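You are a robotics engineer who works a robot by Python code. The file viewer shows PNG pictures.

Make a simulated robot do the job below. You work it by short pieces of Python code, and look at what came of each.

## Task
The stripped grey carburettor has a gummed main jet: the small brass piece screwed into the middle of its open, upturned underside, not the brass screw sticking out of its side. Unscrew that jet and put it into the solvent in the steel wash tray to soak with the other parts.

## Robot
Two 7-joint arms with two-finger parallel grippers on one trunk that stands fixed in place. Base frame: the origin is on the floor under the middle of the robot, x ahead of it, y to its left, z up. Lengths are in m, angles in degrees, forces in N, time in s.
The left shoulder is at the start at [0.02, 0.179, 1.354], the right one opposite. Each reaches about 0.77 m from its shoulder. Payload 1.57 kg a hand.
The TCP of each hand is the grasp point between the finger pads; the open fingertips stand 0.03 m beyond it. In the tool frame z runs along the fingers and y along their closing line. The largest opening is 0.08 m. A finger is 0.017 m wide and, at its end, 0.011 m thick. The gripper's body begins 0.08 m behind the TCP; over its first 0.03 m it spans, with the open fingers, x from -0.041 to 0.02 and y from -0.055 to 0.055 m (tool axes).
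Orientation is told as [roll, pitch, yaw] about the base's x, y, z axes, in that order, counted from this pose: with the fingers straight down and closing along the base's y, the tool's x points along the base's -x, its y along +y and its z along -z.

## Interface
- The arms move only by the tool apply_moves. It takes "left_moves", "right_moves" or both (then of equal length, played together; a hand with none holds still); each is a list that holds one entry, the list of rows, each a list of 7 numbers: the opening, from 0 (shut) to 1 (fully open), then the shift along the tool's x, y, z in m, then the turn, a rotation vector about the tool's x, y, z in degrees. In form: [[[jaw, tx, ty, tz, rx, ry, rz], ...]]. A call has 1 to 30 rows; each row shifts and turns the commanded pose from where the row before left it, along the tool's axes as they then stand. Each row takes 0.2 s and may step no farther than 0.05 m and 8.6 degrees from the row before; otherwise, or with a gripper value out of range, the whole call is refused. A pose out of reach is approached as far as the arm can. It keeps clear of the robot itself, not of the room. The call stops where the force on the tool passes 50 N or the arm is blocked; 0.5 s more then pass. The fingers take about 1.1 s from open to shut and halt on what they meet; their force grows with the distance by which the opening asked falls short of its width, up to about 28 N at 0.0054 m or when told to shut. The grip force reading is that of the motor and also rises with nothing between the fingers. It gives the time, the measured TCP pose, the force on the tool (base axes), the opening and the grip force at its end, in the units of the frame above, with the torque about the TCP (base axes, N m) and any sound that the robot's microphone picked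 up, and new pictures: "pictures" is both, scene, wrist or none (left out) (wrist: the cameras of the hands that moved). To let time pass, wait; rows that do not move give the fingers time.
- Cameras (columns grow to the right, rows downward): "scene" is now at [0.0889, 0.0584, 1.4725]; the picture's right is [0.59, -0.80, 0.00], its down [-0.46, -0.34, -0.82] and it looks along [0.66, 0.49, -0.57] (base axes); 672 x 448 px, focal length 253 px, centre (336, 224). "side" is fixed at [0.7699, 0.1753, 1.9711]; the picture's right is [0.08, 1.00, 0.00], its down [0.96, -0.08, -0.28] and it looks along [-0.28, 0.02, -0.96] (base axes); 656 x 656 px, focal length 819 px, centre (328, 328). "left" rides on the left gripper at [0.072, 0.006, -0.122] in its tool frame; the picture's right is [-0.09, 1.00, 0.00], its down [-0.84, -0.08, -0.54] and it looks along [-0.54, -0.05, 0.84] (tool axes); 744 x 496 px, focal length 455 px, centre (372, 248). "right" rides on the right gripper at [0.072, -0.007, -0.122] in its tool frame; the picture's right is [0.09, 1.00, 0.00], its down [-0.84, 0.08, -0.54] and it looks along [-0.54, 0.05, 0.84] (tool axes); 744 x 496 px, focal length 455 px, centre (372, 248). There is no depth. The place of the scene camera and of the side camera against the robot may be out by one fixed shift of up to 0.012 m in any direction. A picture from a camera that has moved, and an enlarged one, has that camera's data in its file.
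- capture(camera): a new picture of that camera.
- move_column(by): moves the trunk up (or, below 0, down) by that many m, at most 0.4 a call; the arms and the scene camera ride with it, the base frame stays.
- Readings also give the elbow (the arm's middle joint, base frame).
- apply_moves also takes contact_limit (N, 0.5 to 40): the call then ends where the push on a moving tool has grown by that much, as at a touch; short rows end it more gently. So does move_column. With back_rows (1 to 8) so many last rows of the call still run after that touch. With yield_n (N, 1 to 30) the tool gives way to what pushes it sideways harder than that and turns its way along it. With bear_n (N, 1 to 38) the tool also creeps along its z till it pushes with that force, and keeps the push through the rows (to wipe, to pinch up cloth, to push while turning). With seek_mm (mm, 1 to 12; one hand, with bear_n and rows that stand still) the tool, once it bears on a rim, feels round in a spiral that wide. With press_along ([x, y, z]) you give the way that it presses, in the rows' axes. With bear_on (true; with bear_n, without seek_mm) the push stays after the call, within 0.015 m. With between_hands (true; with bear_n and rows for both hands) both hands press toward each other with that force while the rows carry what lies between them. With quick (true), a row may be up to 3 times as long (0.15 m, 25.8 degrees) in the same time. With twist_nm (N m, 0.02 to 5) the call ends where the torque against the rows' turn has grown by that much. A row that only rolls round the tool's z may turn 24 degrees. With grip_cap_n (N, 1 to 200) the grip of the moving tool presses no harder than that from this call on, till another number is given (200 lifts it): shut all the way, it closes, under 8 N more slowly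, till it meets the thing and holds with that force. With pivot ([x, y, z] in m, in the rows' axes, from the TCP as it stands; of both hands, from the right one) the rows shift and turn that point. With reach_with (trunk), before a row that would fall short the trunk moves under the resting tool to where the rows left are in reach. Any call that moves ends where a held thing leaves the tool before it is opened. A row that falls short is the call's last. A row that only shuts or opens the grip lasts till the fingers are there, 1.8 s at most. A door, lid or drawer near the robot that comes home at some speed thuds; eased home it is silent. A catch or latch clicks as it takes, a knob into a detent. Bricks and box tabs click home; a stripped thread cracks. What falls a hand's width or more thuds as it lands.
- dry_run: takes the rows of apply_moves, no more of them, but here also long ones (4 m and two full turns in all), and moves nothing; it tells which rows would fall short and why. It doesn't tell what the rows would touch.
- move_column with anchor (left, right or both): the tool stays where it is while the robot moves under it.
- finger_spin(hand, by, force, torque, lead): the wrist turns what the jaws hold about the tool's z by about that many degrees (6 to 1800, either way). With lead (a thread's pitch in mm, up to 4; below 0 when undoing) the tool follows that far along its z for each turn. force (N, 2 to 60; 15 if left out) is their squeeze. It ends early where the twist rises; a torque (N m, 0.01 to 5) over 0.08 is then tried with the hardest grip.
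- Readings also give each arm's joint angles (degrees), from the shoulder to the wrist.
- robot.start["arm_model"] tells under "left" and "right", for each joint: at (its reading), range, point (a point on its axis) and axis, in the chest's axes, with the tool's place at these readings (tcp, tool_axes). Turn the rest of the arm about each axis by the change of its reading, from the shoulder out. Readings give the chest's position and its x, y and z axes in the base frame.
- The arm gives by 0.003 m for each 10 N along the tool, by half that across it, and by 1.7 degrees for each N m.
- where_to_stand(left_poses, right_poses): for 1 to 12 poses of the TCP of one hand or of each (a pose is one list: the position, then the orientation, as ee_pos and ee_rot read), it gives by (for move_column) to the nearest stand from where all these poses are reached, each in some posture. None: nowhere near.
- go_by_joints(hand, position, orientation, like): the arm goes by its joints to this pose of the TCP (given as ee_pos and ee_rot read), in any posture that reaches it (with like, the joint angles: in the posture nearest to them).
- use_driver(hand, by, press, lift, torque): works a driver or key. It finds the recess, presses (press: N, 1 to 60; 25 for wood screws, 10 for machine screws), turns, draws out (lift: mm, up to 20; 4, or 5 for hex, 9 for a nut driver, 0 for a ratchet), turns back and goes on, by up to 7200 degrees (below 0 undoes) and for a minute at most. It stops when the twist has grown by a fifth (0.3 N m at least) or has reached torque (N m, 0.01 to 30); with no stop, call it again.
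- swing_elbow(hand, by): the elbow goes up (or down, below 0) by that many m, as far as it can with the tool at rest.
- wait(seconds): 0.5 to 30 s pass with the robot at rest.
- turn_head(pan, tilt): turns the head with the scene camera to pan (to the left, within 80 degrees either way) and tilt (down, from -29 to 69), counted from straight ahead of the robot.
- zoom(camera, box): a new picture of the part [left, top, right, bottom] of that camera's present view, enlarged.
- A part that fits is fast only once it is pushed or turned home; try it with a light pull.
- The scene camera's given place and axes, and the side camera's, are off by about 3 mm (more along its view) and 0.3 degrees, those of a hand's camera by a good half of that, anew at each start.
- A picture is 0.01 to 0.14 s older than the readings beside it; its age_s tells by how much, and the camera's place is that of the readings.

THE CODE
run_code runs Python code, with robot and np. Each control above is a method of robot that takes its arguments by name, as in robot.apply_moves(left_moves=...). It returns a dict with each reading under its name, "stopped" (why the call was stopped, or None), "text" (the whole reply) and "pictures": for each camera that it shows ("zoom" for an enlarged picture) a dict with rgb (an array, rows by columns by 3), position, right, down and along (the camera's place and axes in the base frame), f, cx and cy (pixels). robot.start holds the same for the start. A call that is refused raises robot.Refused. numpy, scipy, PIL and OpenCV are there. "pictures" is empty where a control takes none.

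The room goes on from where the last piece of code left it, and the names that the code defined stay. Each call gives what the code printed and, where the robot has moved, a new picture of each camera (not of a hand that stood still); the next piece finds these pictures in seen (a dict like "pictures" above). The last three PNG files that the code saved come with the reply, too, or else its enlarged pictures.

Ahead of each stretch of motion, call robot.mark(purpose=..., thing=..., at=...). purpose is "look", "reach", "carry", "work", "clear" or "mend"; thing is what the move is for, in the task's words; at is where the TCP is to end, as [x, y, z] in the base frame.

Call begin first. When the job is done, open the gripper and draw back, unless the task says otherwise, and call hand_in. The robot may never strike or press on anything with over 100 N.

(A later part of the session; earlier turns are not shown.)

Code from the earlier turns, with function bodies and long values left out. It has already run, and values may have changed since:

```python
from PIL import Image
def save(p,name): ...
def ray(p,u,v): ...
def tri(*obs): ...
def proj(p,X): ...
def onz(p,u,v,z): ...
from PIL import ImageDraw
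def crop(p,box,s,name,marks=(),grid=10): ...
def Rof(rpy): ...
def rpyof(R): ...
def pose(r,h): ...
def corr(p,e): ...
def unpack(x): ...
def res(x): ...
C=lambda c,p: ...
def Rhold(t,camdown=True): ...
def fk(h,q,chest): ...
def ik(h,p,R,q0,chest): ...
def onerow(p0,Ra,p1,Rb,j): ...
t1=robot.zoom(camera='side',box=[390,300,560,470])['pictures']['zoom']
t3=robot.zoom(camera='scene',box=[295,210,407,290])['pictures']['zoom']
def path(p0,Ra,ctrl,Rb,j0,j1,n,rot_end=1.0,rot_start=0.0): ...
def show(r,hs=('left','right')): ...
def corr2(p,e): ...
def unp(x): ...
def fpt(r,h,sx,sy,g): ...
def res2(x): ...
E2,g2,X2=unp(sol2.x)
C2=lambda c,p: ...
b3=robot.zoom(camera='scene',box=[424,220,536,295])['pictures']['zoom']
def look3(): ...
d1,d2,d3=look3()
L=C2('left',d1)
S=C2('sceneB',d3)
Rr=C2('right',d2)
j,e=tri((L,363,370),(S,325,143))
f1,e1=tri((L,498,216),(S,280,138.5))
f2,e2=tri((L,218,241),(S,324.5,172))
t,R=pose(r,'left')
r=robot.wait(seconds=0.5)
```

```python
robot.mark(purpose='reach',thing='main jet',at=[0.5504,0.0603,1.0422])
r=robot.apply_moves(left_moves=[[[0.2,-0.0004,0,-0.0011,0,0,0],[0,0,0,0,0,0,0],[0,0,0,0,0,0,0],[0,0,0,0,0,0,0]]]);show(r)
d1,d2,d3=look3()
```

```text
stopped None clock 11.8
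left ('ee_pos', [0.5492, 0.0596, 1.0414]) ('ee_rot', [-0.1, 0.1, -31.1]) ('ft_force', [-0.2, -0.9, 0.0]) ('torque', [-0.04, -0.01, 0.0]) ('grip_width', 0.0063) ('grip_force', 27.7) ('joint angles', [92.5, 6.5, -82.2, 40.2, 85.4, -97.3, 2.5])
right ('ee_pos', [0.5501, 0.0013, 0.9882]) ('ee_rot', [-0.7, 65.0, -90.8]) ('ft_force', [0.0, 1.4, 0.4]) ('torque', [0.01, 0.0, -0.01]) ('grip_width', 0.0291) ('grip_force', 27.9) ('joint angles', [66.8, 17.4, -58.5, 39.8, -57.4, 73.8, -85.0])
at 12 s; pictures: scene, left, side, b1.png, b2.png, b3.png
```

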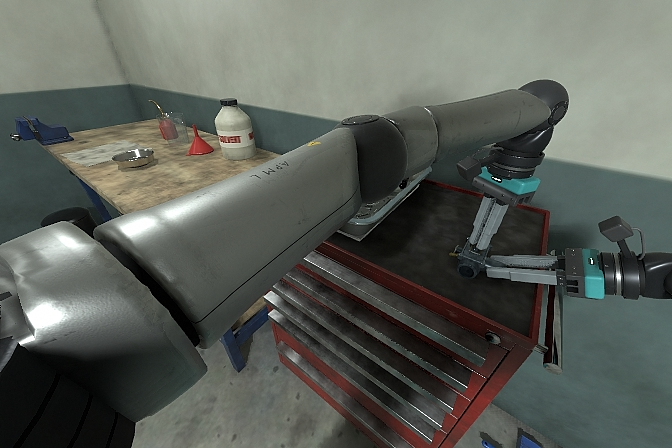

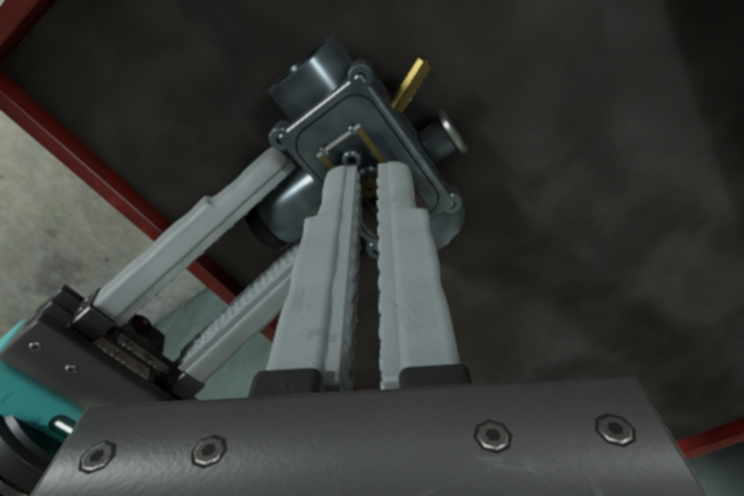

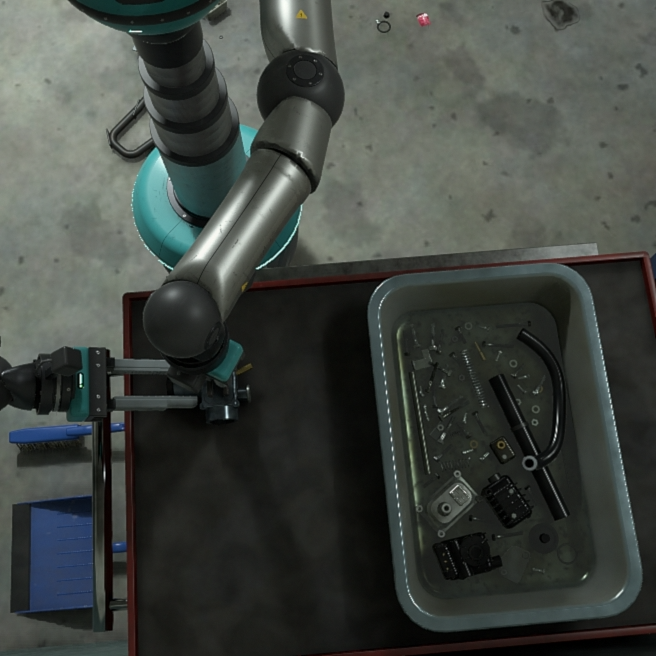

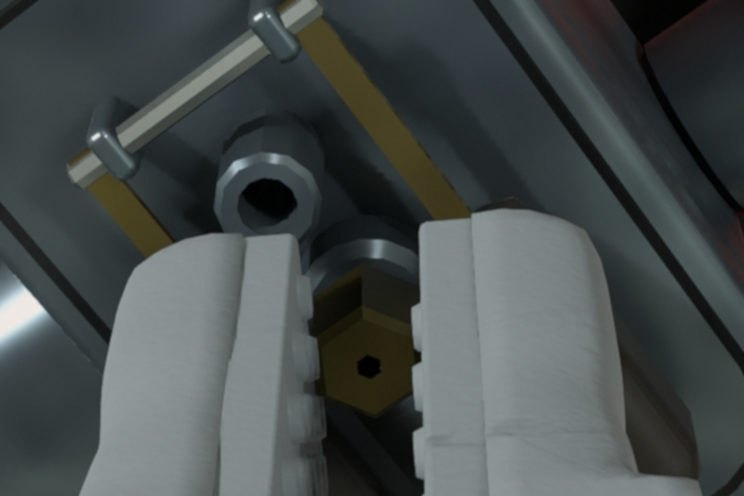

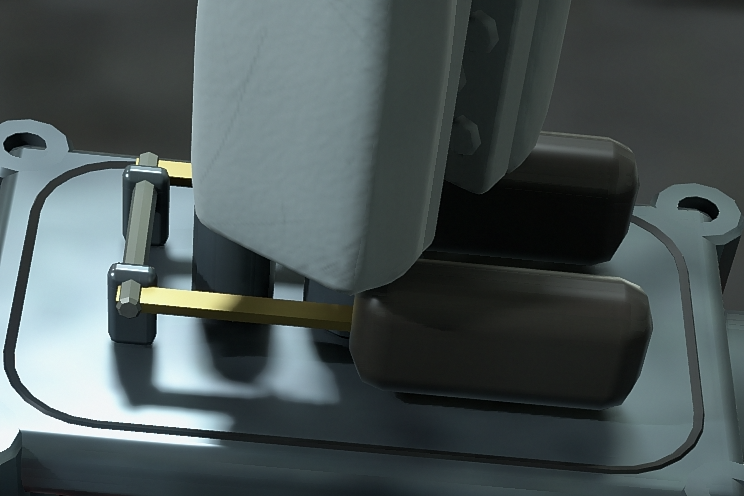

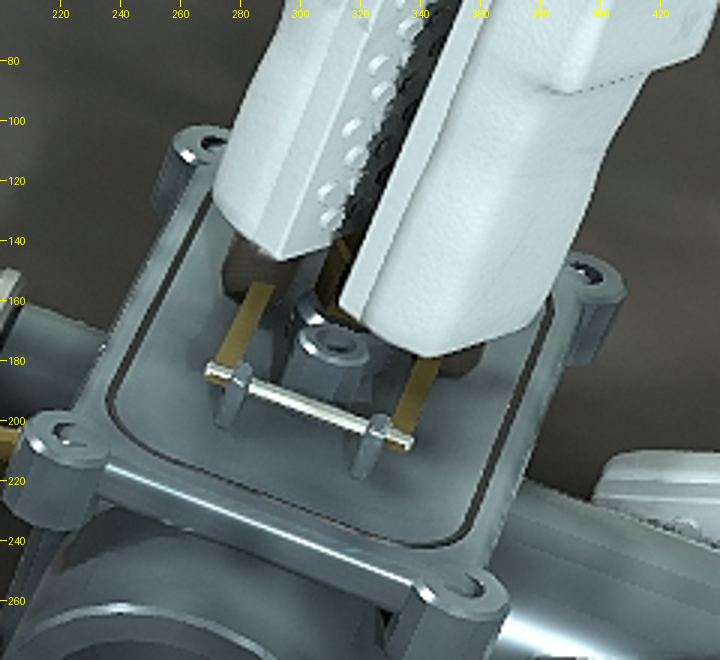

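```python
robot.mark(purpose='work',thing='main jet',at=[0.5496,0.0597,1.042])
r=robot.finger_spin(hand='left',by=-240,force=28,torque=0.4,lead=-0.75);print(r['text'])
d1,d2,d3=look3()
```

```text
clock: 22.1
left_ee_pos: [0.55, 0.0598, 1.0435]
left_ee_rot: [0.5, 0.0, 29.1]
left_ft_force: [0.5, 0.1, 0.0]
left_mean force: [-0.15, 0.31, -1.1]
left_torque: [-0.03, 0.02, 0.01]
left_grip_width: 0.0134
left_grip_force: 0.0
left_joint angles: [87.0, 3.9, -63.5, 38.7, 67.0, -104.0, 60.5]
left_elbow: [0.3148, 0.1749, 1.2004]
right_ee_pos: [0.5502, 0.0013, 0.9882]
right_ee_rot: [-0.7, 65.0, -90.8]
right_ft_force: [0.1, 1.0, 0.2]
right_mean force: [0.58, 0.25, 0.1]
right_torque: [0.03, 0.05, -0.02]
right_grip_width: 0.0291
right_grip_force: 28.4
right_joint angles: [66.7, 17.5, -58.5, 39.8, -57.4, 73.7, -84.9]
right_elbow: [0.2905, -0.2476, 1.1083]
trunk travel left (down, up): [-0.257, 0.313]
chest position: [0.0012, 0.0001, 1.2038]
chest axes: [[1.0, 0.0, -0.0001], [0.0, 1.0, 0.0], [0.0001, 0.0, 1.0]]
head pan, tilt: [36.5, 34.6]
fingers rolled: -240.0
strokes: 3
at 22 s; pictures: scene, left, side, b1.png, b2.png, b3.png
```

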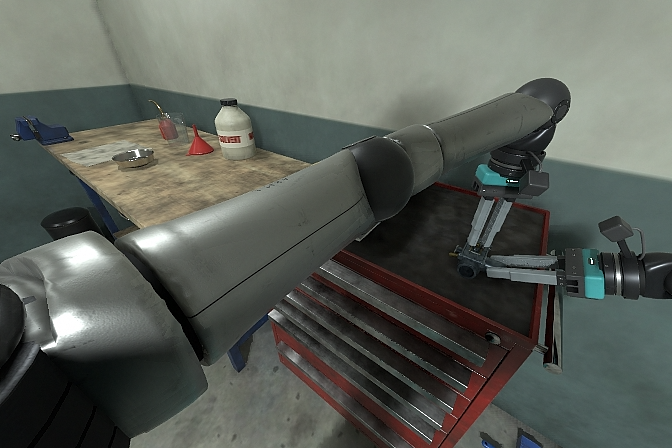

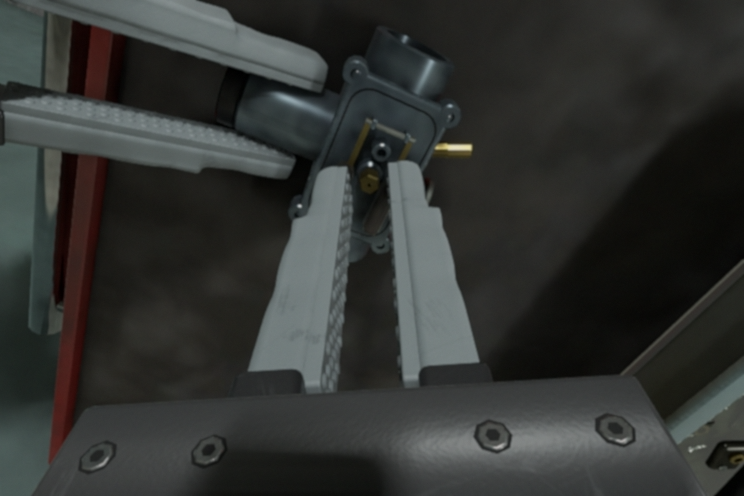

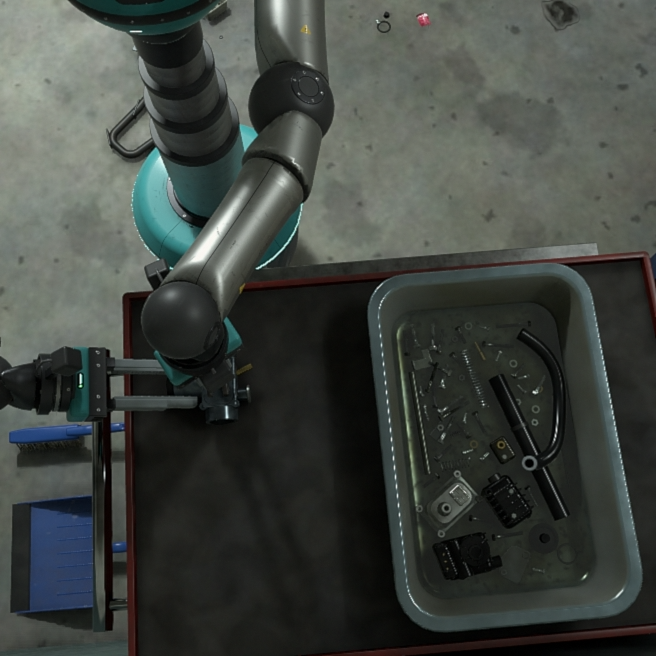

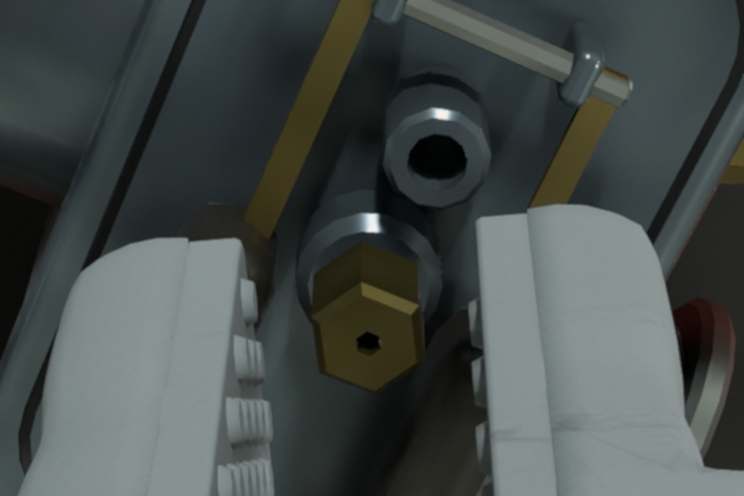

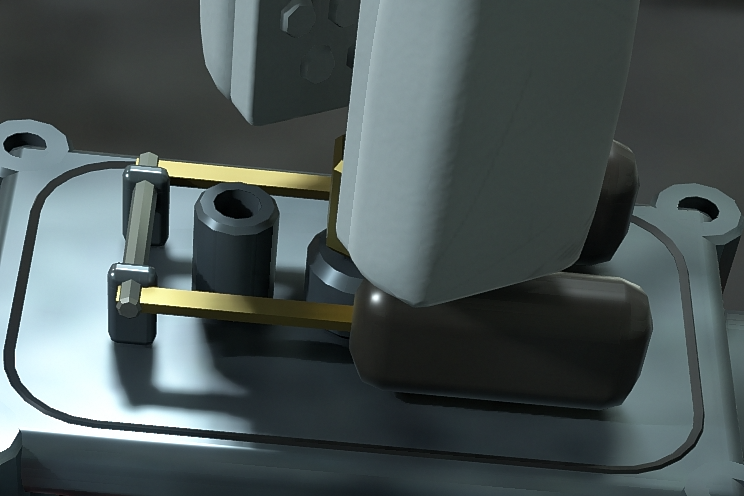

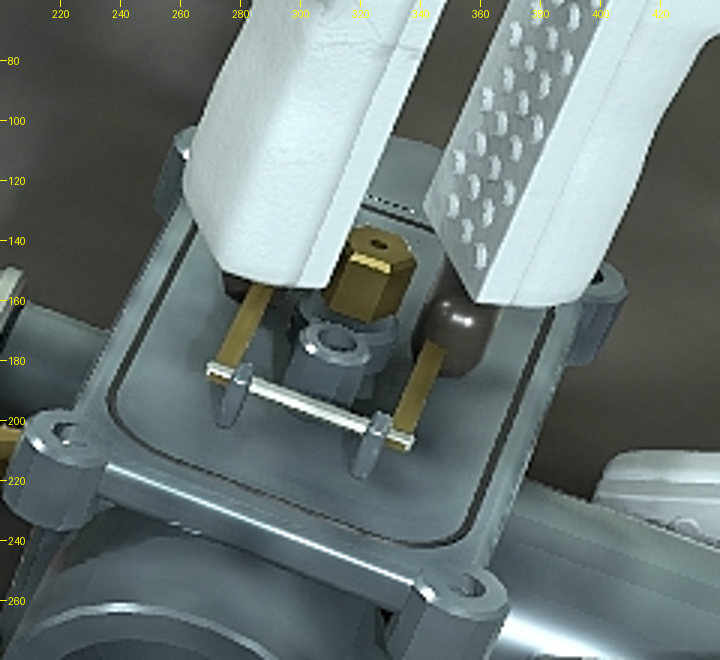

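```python
L=C2('left',d1);S=C2('sceneB',d3)
j,e=tri((L,368.5,342),(S,326,141.3));pi_,e0=tri((L,437,157),(S,312.3,173.5));f1,e1=tri((L,478,218),(S,309.5,155.5));f2,e2=tri((L,240,239),(S,358.5,161))
t,R=pose(r,'left')
print(j,pi_,e,e0,e1,e2);print(R.T@(j-t),R.T@(f1-t),R.T@(f2-t))
```

```text
[0.554  0.0605 1.0124] [0.5421 0.0603 1.007 ] [np.float64(1.02), np.float64(1.02)] [np.float64(0.91), np.float64(0.91)] [np.float64(1.19), np.float64(1.19)] [np.float64(0.95), np.float64(0.95)]
[-0.0038 -0.0016  0.0311] [0.0046 0.0062 0.0307] [ 0.0037 -0.0094  0.0322]
at 22 s; pictures: none, as the robot has not moved
```

```python
import cv2
def shift(pa,pb,box,m=22,s=8):
    A=np.asarray(pa['rgb']).astype('float32');B=np.asarray(pb['rgb']).astype('float32')
    T=cv2.resize(A[box[1]:box[3],box[0]:box[2]],None,fx=s,fy=s,interpolation=cv2.INTER_CUBIC)
    I=cv2.resize(B[box[1]-m:box[3]+m,box[0]-m:box[2]+m],None,fx=s,fy=s,interpolation=cv2.INTER_CUBIC)
    _,v,_,l=cv2.minMaxLoc(cv2.matchTemplate(I,T,cv2.TM_CCOEFF_NORMED));return np.array(l)/s-m,round(v,2)
print('jet',shift(b3,d3,(318,139,334,155)),'pilot',shift(b3,d3,(300,169,324,182)))
print('px per mm up',proj(S,X2[0]+[0,0,0.001])-proj(S,X2[0]))
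crop(b3,(285,120,355,190),8,'c1.png');crop(d3,(286,120,356,190),8,'c2.png')
Image.fromarray(np.hstack([np.array(Image.open('c1.png')),np.array(Image.open('c2.png'))])).save('c3.png')
```

```text
jet (array([ 0.375, -1.875]), 0.94) pilot (array([ 0.125, -0.25 ]), 0.87)
px per mm up [ 1.0044 -2.4378]
at 22 s; pictures: c1.png, c2.png, c3.png
```

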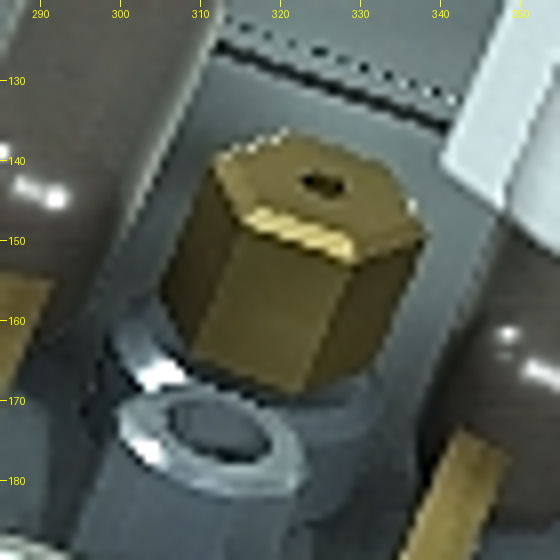

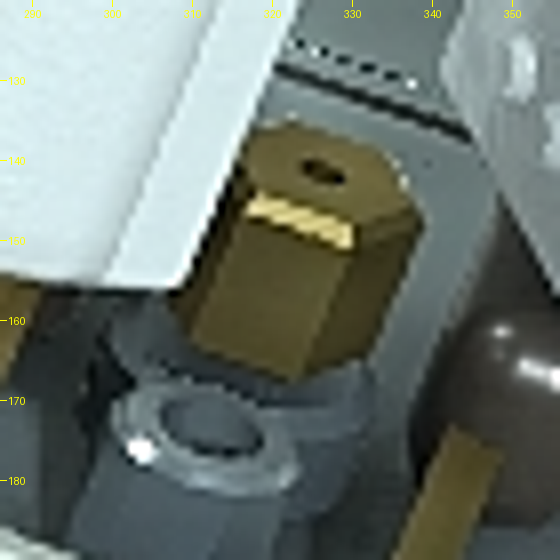

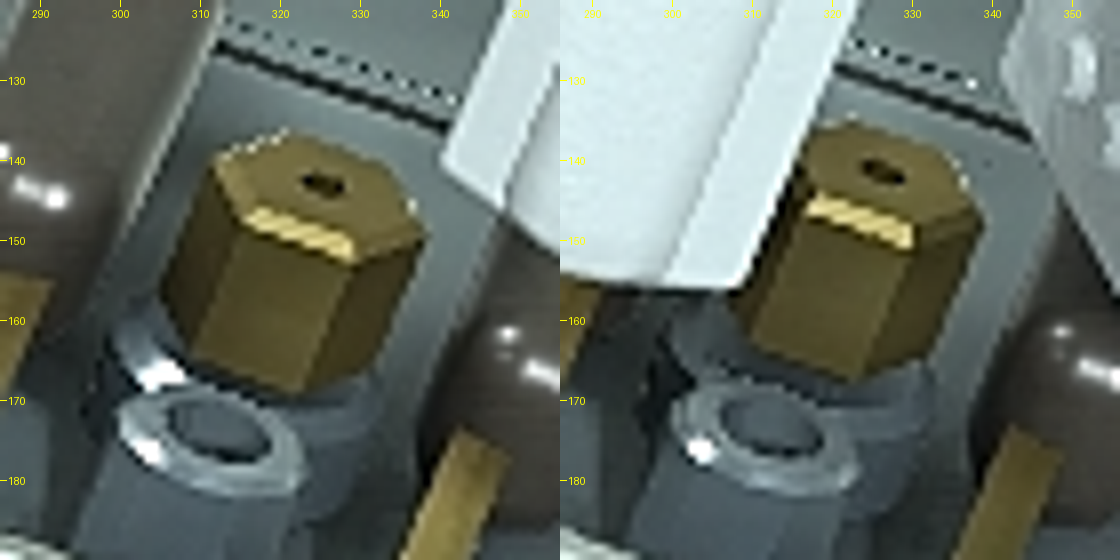

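```python
robot.mark(purpose='work',thing='main jet',at=[0.5498,0.0597,1.0424])
jw=0.0134/0.08
r=robot.apply_moves(left_moves=[[[jw,0,0,0.0003,0,0,18],[jw,0,0,0.0004,0,0,24],[jw,0,0,0.0003,0,0,18]]]) if False else None
rows=[[jw,0,0,0,0,0,16],[jw,0,0,0,0,0,20],[jw,0,0,0,0,0,16],[jw,0,0,0.001,0,0,8.2]]
r=robot.apply_moves(left_moves=[rows]);show(r)
d1,d2,d3=look3()
```

```text
stopped None clock 23.4
left ('ee_pos', [0.5503, 0.0594, 1.0417]) ('ee_rot', [0.3, 0.5, -31.3]) ('ft_force', [0.3, 0.0, 0.0]) ('torque', [-0.01, 0.0, -0.01]) ('grip_width', 0.0134) ('grip_force', 0.1) ('joint angles', [87.4, 4.1, -65.3, 38.7, 68.5, -103.5, 0.3])
right ('ee_pos', [0.5502, 0.0012, 0.9882]) ('ee_rot', [-0.7, 65.0, -90.8]) ('ft_force', [0.6, 0.9, -0.3]) ('torque', [0.01, -0.02, -0.02]) ('grip_width', 0.0291) ('grip_force', 27.2) ('joint angles', [66.7, 17.5, -58.5, 39.8, -57.4, 73.7, -84.9])
at 23 s; pictures: scene, left, side, b1.png, b2.png, b3.png
```

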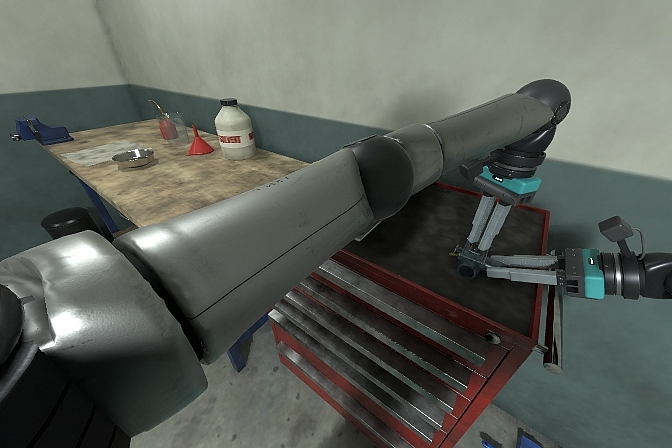

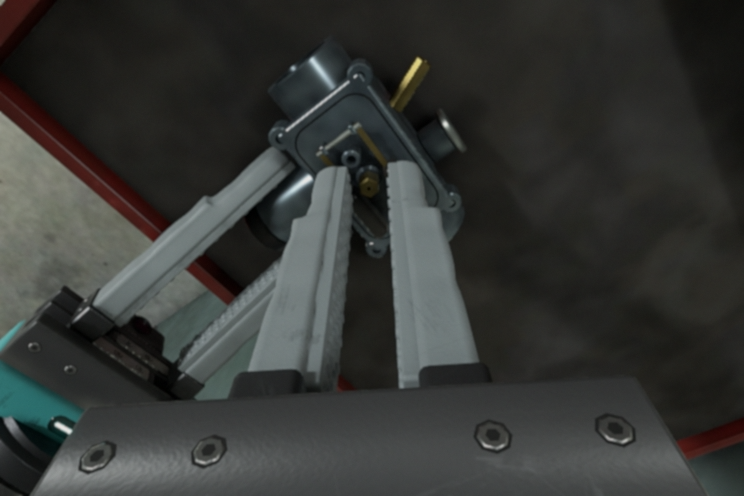

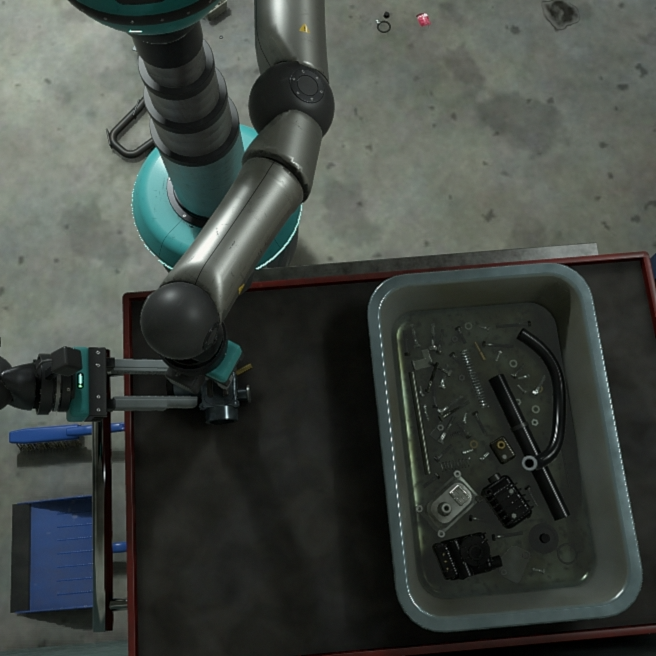

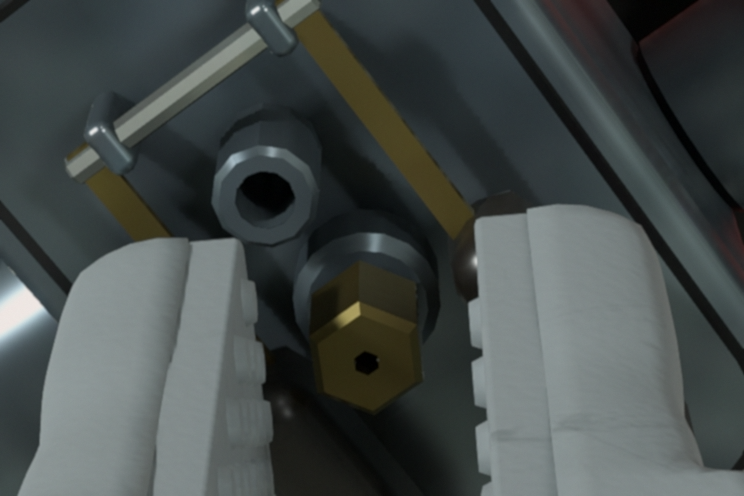

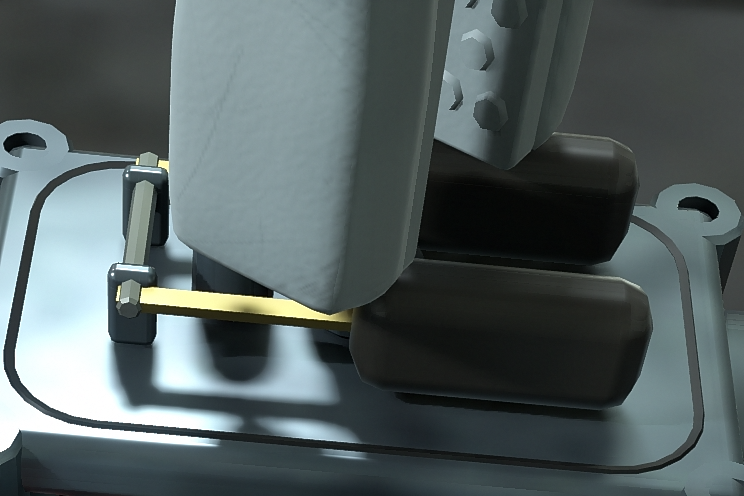

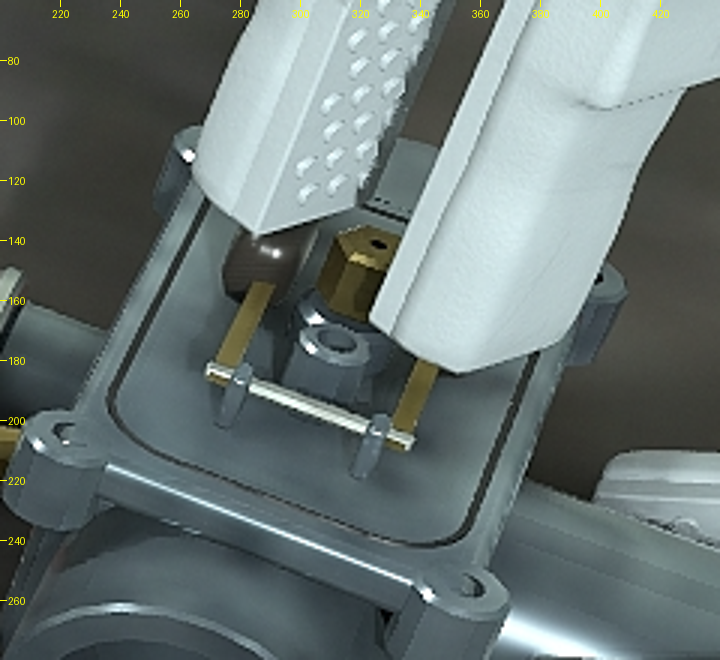

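```python
robot.mark(purpose='work',thing='main jet',at=[0.55,0.0596,1.046])
r=robot.finger_spin(hand='left',by=-1800,force=20,torque=0.4,lead=-0.65);print(r['text'])
d1,d2,d3=look3()
```

```text
clock: 41.9
left_ee_pos: [0.5504, 0.0594, 1.0475]
left_ee_rot: [-0.2, -0.9, 119.8]
left_ft_force: [-0.5, 0.6, -0.1]
left_torque: [0.0, 0.02, 0.0]
left_grip_width: 0.0067
left_grip_force: 19.9
left_joint angles: [79.4, -5.2, -26.6, 37.4, 26.8, -113.7, 141.4]
left_elbow: [0.3083, 0.1415, 1.1704]
right_ee_pos: [0.5502, 0.0012, 0.9882]
right_ee_rot: [-0.7, 65.1, -90.8]
right_ft_force: [0.8, 0.2, 0.5]
right_torque: [0.03, -0.02, -0.05]
right_grip_width: 0.0291
right_grip_force: 28.0
right_joint angles: [66.7, 17.5, -58.5, 39.8, -57.4, 73.7, -85.0]
right_elbow: [0.2905, -0.2476, 1.1083]
trunk travel left (down, up): [-0.257, 0.313]
chest position: [0.0012, 0.0001, 1.2038]
chest axes: [[1.0, 0.0, -0.0001], [0.0, 1.0, 0.0], [0.0001, 0.0, 1.0]]
head pan, tilt: [36.5, 34.6]
fingers rolled: -510.0
strokes: 4
stopped: it has come off its thread and is still held
at 42 s; pictures: scene, left, side, b1.png, b2.png, b3.png
```

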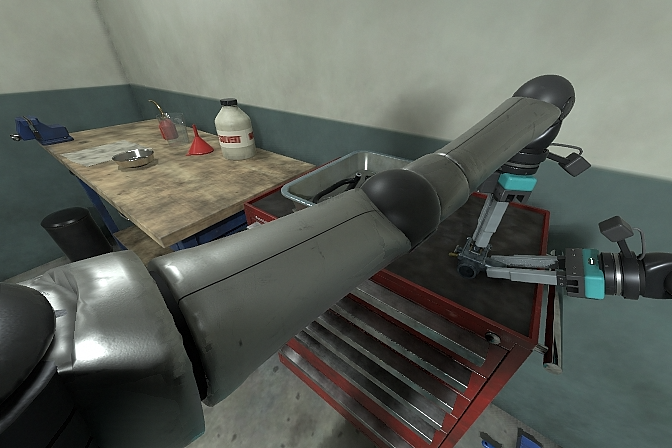

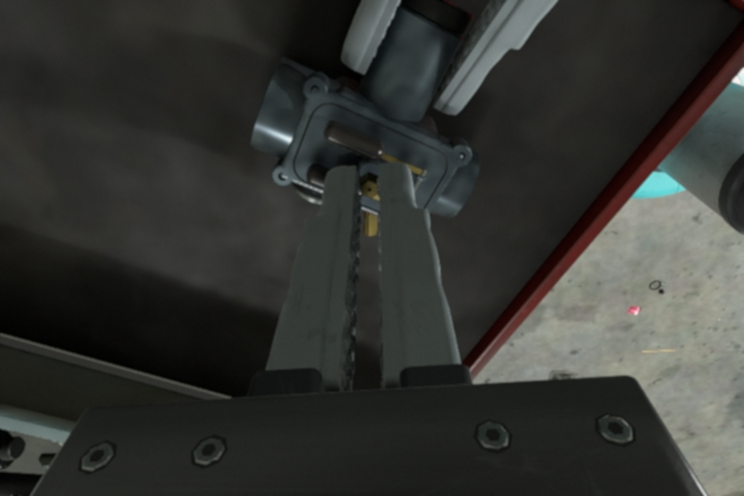

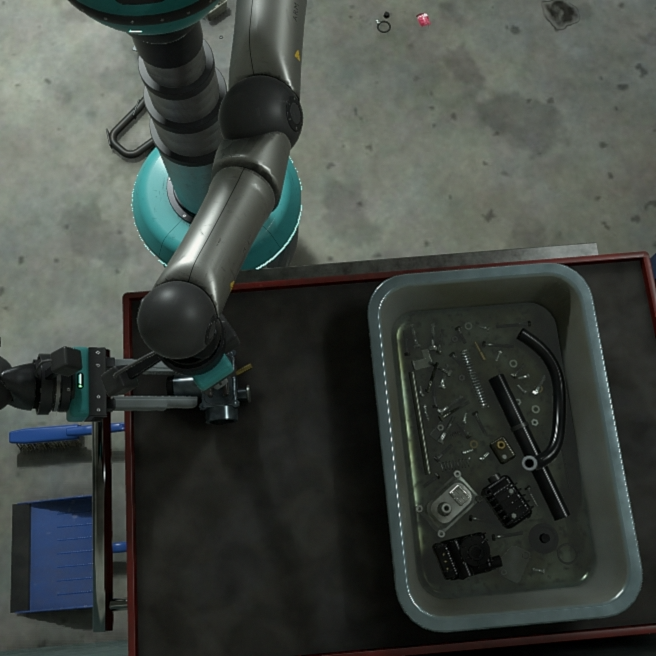

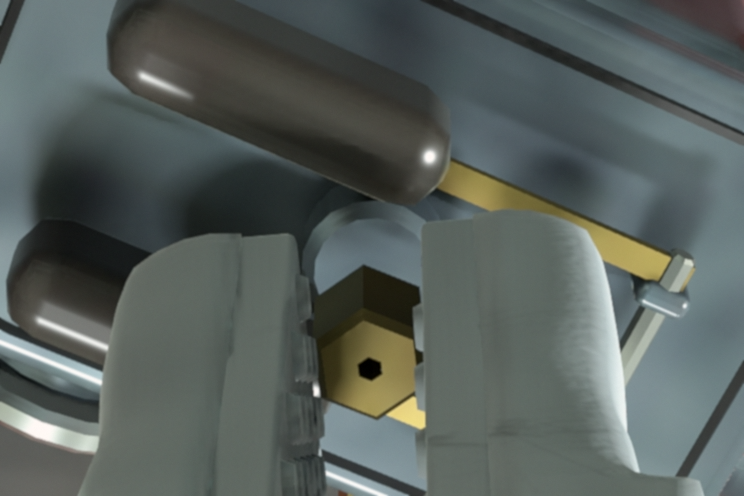

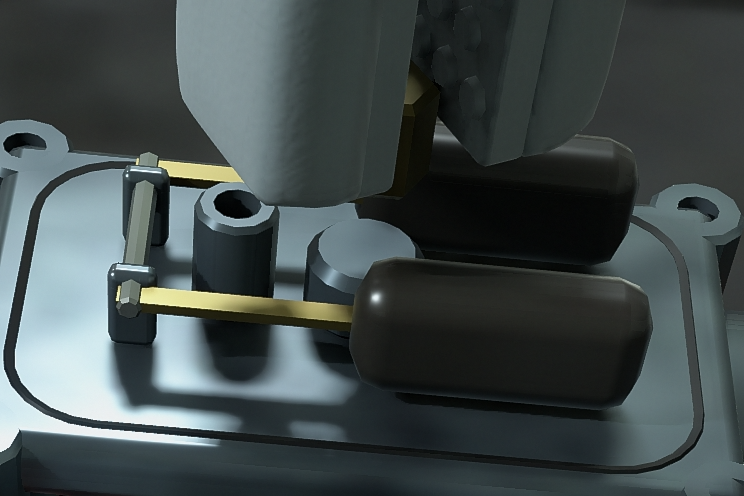

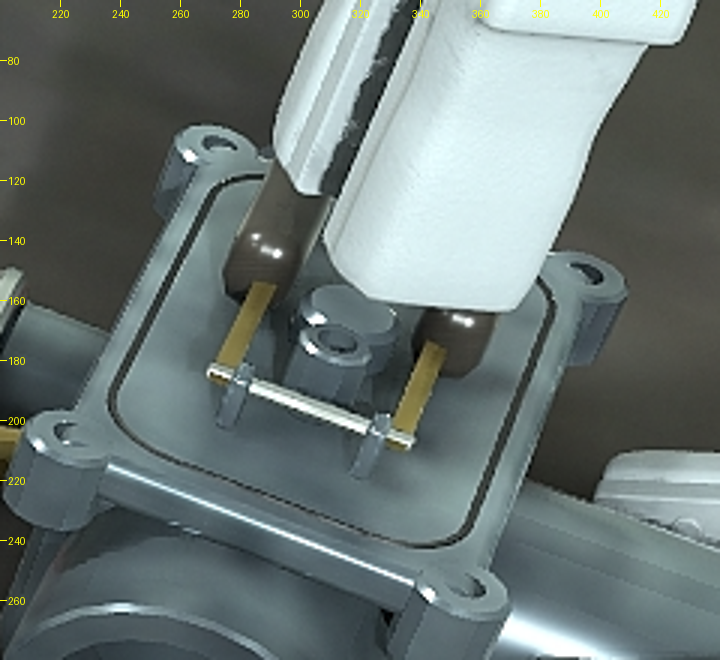

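```python
u1=robot.zoom(camera='side',box=[410,295,550,435])['pictures']['zoom']
def ortho(q,x0,x1,y0,y1,z,s=5000):
    xs=np.arange(x0,x1,1/s);ys=np.arange(y0,y1,1/s);XX,YY=np.meshgrid(xs,ys,indexing='ij')
    D=np.stack([XX,YY,np.full_like(XX,z)],-1)-q['position'];d=D@q['along']
    im=cv2.remap(np.asarray(q['rgb']).astype('uint8'),(q['cx']+q['f']*(D@q['right'])/d).astype('float32'),(q['cy']+q['f']*(D@q['down'])/d).astype('float32'),cv2.INTER_CUBIC)
    im=Image.fromarray(im);dr=ImageDraw.Draw(im)
    for x in np.arange(x0,x1,0.01): dr.line([0,(x-x0)*s,8,(x-x0)*s],fill='yellow');dr.text((10,(x-x0)*s-5),'%.2f'%x,fill='yellow')
    for y in np.arange(y0,y1,0.01): dr.line([(y-y0)*s,0,(y-y0)*s,8],fill='yellow');dr.text(((y-y0)*s-10,10),'%.2f'%y,fill='yellow')
    return im
ortho(C2('side',u1),0.48,0.63,0.32,0.47,0.966).save('o1.png')
for n,a,b in [('needle end',(361,232),(259,245)),('nut sunk',(276,299),(329,248)),('nut sunk2',(250,151),(277,303)),('washer',(476,244),(213,213)),('tube end',(408,297),(271,196))]:
    print(n,tri((C2('side',t1),*a),(C2('scene',t3),*b)))
```

```text
needle end (array([0.5453, 0.3882, 0.969 ]), [np.float64(0.31), np.float64(0.31)])
nut sunk (array([0.5653, 0.3575, 0.9692]), [np.float64(0.13), np.float64(0.13)])
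nut sunk2 (array([0.5156, 0.3554, 0.969 ]), [np.float64(0.05), np.float64(0.05)])
washer (array([0.5521, 0.4247, 0.968 ]), [np.float64(0.05), np.float64(0.05)])
tube end (array([0.5702, 0.3981, 0.981 ]), [np.float64(0.72), np.float64(0.72)])
at 42 s; pictures: o1.png
```

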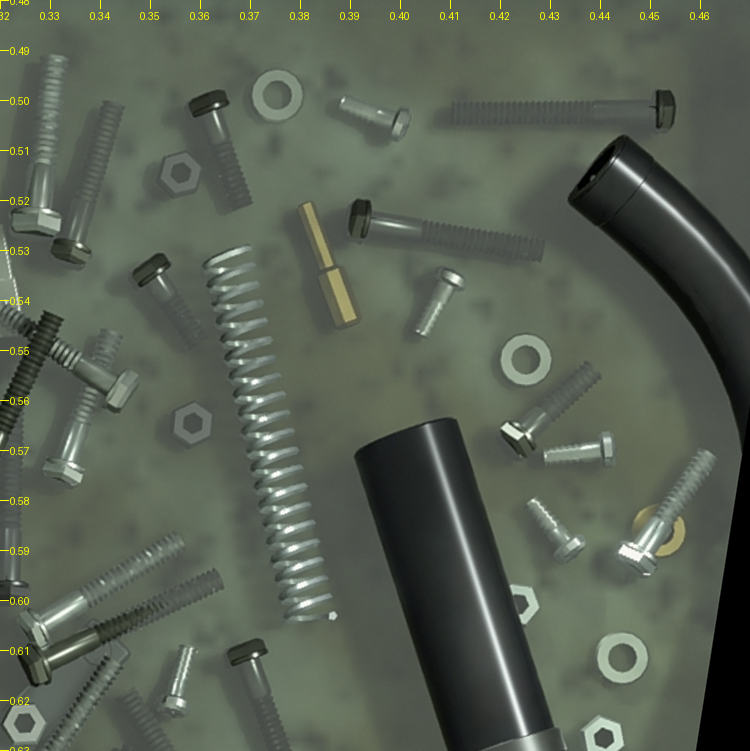

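```python
RT=Rof([0,-12,15]);tip=np.array([0.554,0.397,0.975]);pT=tip-0.03*RT[:,2];print(RT[:,2],pT)
t,R=pose(r,'left');hov=pT+[0,0,0.02]
rl,trl=path(t,R,[t+[-0.005,0,0.06],[0.535,0.2,1.12],hov+[-0.01,0,0.10],hov],RT,0,0,24,0.97,0.04)
tr_,Rr_=pose(r,'right');back=tr_-0.075*Rr_[:,2]+[-0.01,0,0.03]
rr,trr=path(tr_,Rr_,[tr_-0.04*Rr_[:,2],back],Rr_,0.7,0.7,8)
rr=[[0.7,0,0,0,0,0,0]]*5+rr+[[0.7,0,0,0,0,0,0]]*11
print(robot.dry_run(left_moves=[rl],right_moves=[rr])['text'])
for (q,Q),a in zip(trl,rl): print(q+0.034*Q[:,2],np.linalg.norm(a[1:4]).round(3),np.linalg.norm(a[4:]).round(1))
```

```text
[ 0.2008  0.0538 -0.9781] [0.548  0.3954 1.0043]
every row is in reach
[0.5501 0.0599 1.0147] 0.001 0.0
[0.5499 0.0603 1.0181] 0.003 0.7
[0.5494 0.0616 1.0233] 0.005 1.8
[0.5488 0.0648 1.0298] 0.007 2.8
[0.5481 0.0706 1.037 ] 0.009 3.8
[0.5472 0.08   1.0446] 0.012 4.6
[0.5462 0.0935 1.052 ] 0.015 5.3
[0.5453 0.1114 1.0588] 0.019 5.9
[0.5444 0.1336 1.0646] 0.023 6.3
[0.5437 0.1598 1.0693] 0.026 6.7
[0.5432 0.1889 1.0724] 0.029 6.9
[0.5431 0.22   1.0737] 0.031 7.0
[0.5433 0.2517 1.0731] 0.032 7.1
[0.5438 0.2825 1.0704] 0.031 7.0
[0.5447 0.311  1.0655] 0.029 6.7
[0.5458 0.3361 1.0586] 0.026 6.4
[0.5472 0.3569 1.0498] 0.023 6.0
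[0.5487 0.373  1.0396] 0.019 5.4
[0.5503 0.3843 1.0285] 0.016 4.8
[0.5517 0.3915 1.0174] 0.013 4.0
[0.553  0.3953 1.0071] 0.011 3.1
[0.554  0.3968 0.9987] 0.009 2.1
[0.5546 0.3972 0.9931] 0.006 0.9
[0.5548 0.3972 0.9911] 0.002 0.0
at 42 s; pictures: scene, side
```

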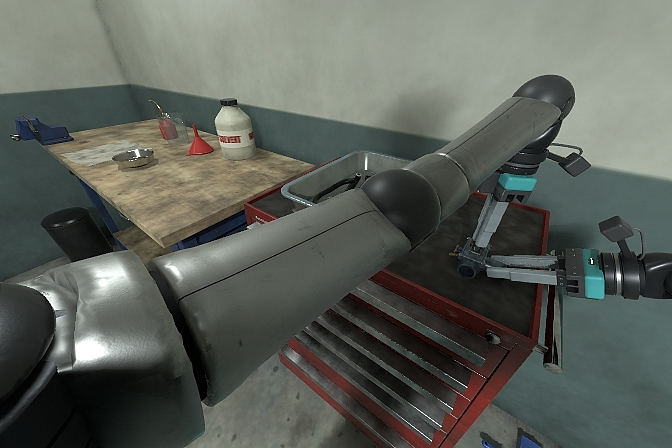

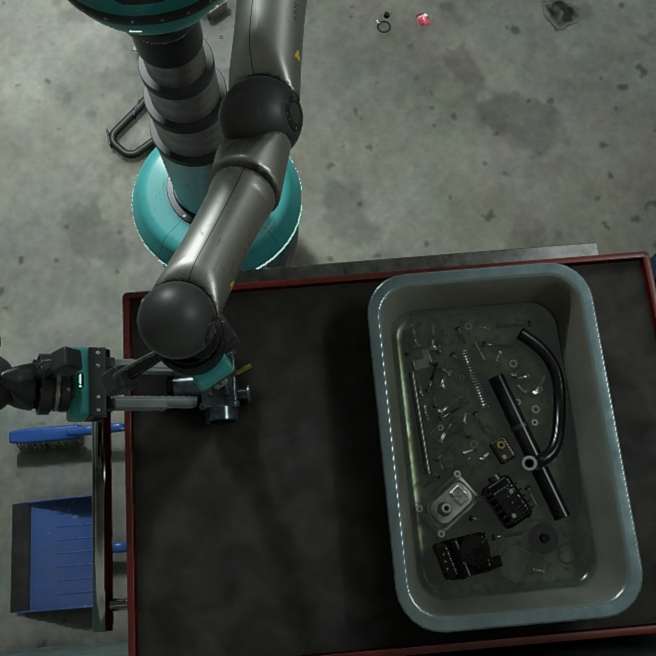

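```python
robot.mark(purpose='carry',thing='main jet',at=[float(v) for v in pT])
r=robot.apply_moves(left_moves=[rl],right_moves=[rr]);show(r);print(hov,r['chest position'])
e1=robot.zoom(camera='left',box=[222,80,522,280])['pictures']['zoom']; save(e1,'e1.png')
e2=robot.zoom(camera='side',box=[410,295,550,435])['pictures']['zoom']; save(e2,'e2.png')
e3=robot.zoom(camera='side',box=[155,328,265,438])['pictures']['zoom']; save(e3,'e3.png')
```

```text
stopped None clock 47.0
left ('ee_pos', [0.5488, 0.397, 1.0249]) ('ee_rot', [-0.3, -11.6, 15.2]) ('ft_force', [0.1, 0.9, 0.8]) ('torque', [0.02, 0.0, -0.01]) ('grip_width', 0.0067) ('grip_force', 19.8) ('joint angles', [83.9, 46.3, -69.1, 50.9, 72.8, -88.7, 17.6])
right ('ee_pos', [0.5411, -0.0675, 1.0495]) ('ee_rot', [-0.7, 65.1, -90.8]) ('ft_force', [0.5, -0.2, 0.5]) ('torque', [0.0, 0.0, 0.02]) ('grip_width', 0.0565) ('grip_force', 0.0) ('joint angles', [69.5, 29.0, -55.9, 50.1, -55.6, 79.8, -78.4])
[0.548  0.3954 1.0243] [0.0011, 0.0001, 1.2038]
at 47 s; pictures: scene, right, left, side, e1.png, e2.png, e3.png
```

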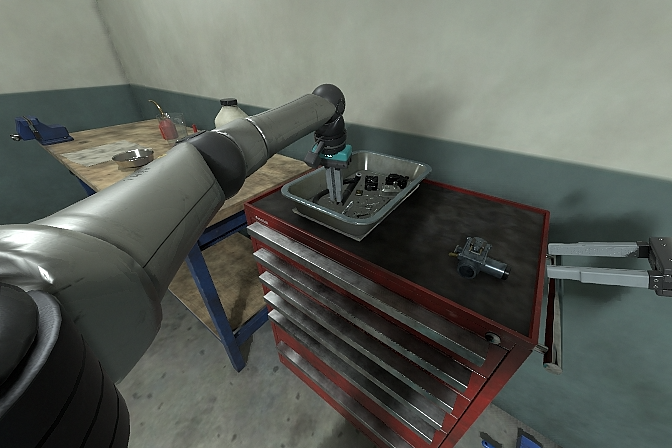

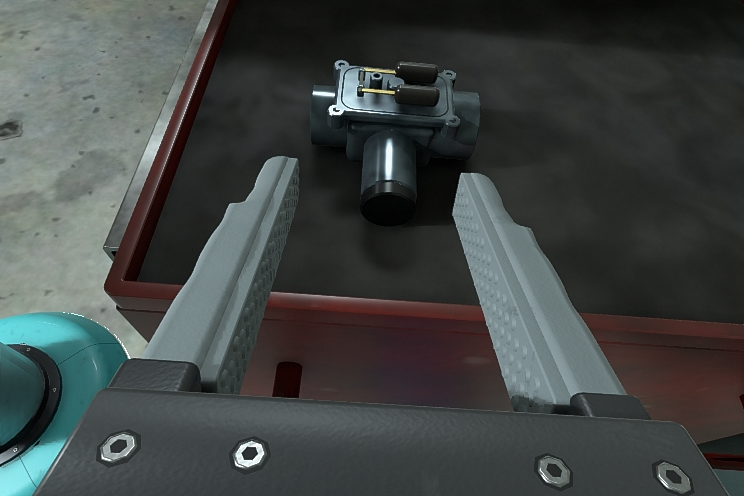

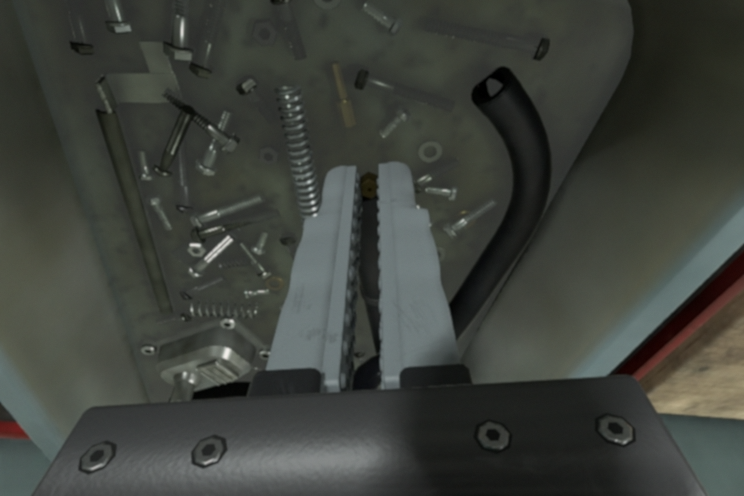

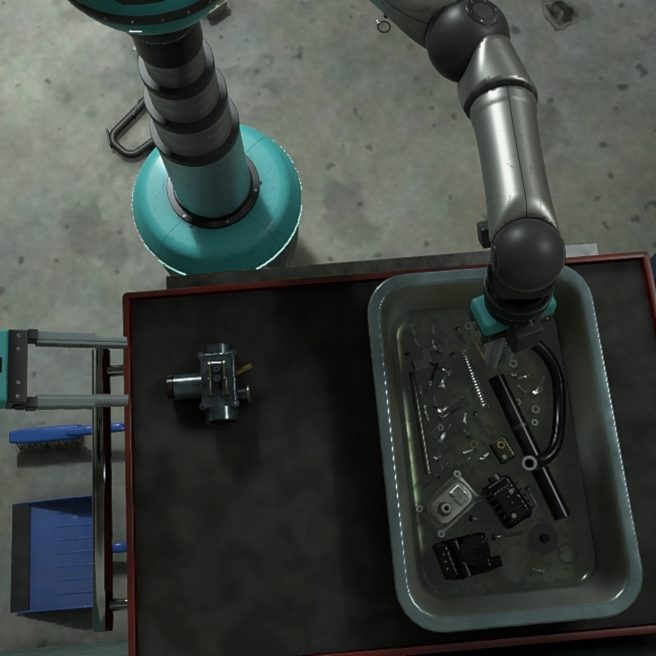

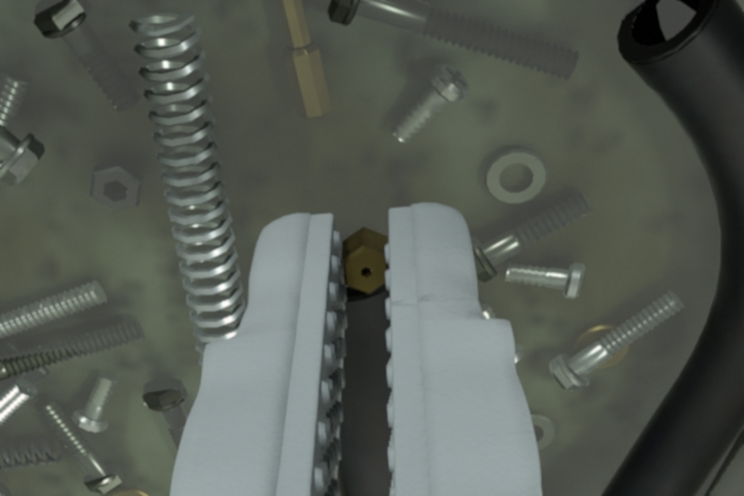

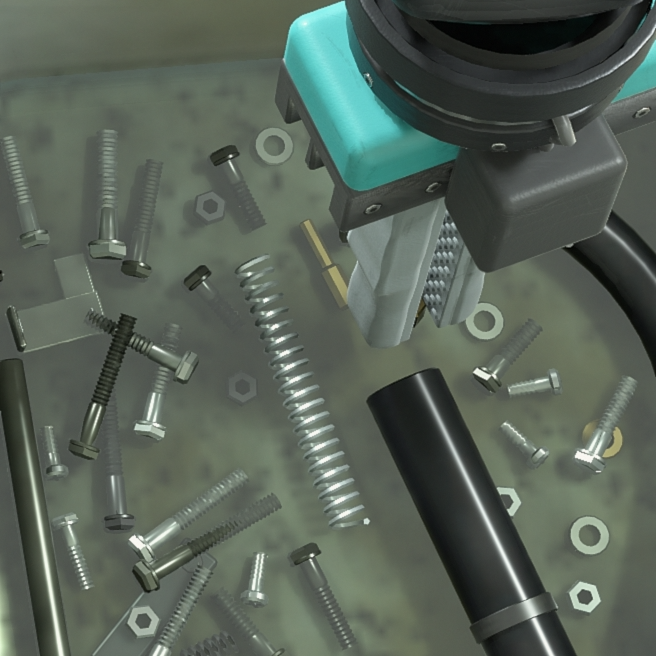

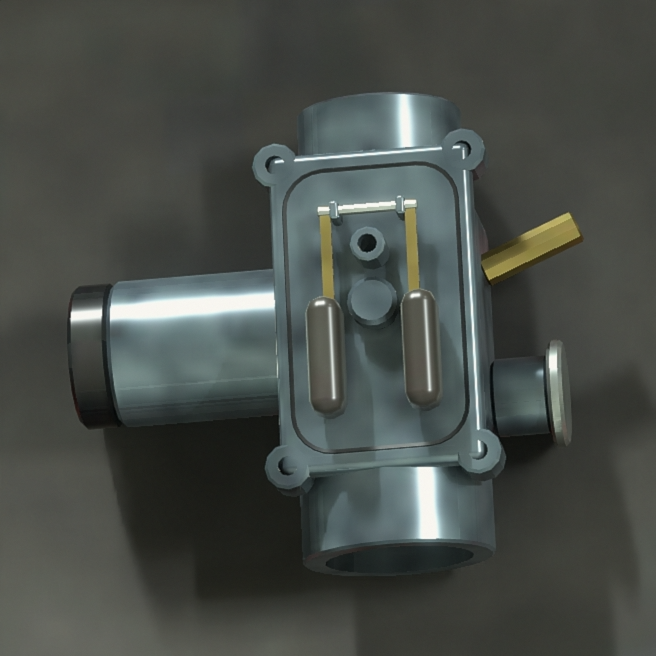

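```python
print('washer',tri((C2('left',e1),516,177),(C2('side',e2),484,321)),'nut',tri((C2('left',e1),115,190),(C2('side',e2),242,387)))
t,R=pose(r,'left');print(proj(C2('side',e2),fpt(r,'left',-1,1,g2)),proj(C2('side',e2),fpt(r,'left',-1,-1,g2)))
goal=np.array([0.5540,0.3975,0.9745])-0.03*R[:,2]
robot.mark(purpose='carry',thing='main jet',at=[float(v) for v in goal])
rl,_=path(t,R,[goal],R,0,0,5)
r=robot.apply_moves(left_moves=[rl],contact_limit=2.5);show(r,('left',))
e1=robot.zoom(camera='left',box=[272,110,472,243])['pictures']['zoom']; save(e1,'e1.png')
e2=robot.zoom(camera='side',box=[435,310,545,420])['pictures']['zoom']; save(e2,'e2.png')
e3=robot.zoom(camera='scene',box=[285,165,397,240])['pictures']['zoom']; save(e3,'e3.png')
```

```text
washer (array([0.5528, 0.4239, 0.9694]), [np.float64(0.32), np.float64(0.32)]) nut (array([0.5658, 0.3573, 0.9711]), [np.float64(0.22), np.float64(0.22)])
[437.241  332.4426] [406.901  343.2446]
stopped None clock 48.4
left ('ee_pos', [0.5482, 0.3964, 1.0019]) ('ee_rot', [-0.2, -11.7, 15.3]) ('ft_force', [-1.2, -0.3, -0.3]) ('torque', [0.01, -0.05, -0.02]) ('grip_width', 0.0067) ('grip_force', 19.4) ('joint angles', [81.1, 46.7, -68.9, 52.1, 72.6, -86.4, 18.5])
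at 48 s; pictures: scene, left, side, e1.png, e2.png, e3.png
```

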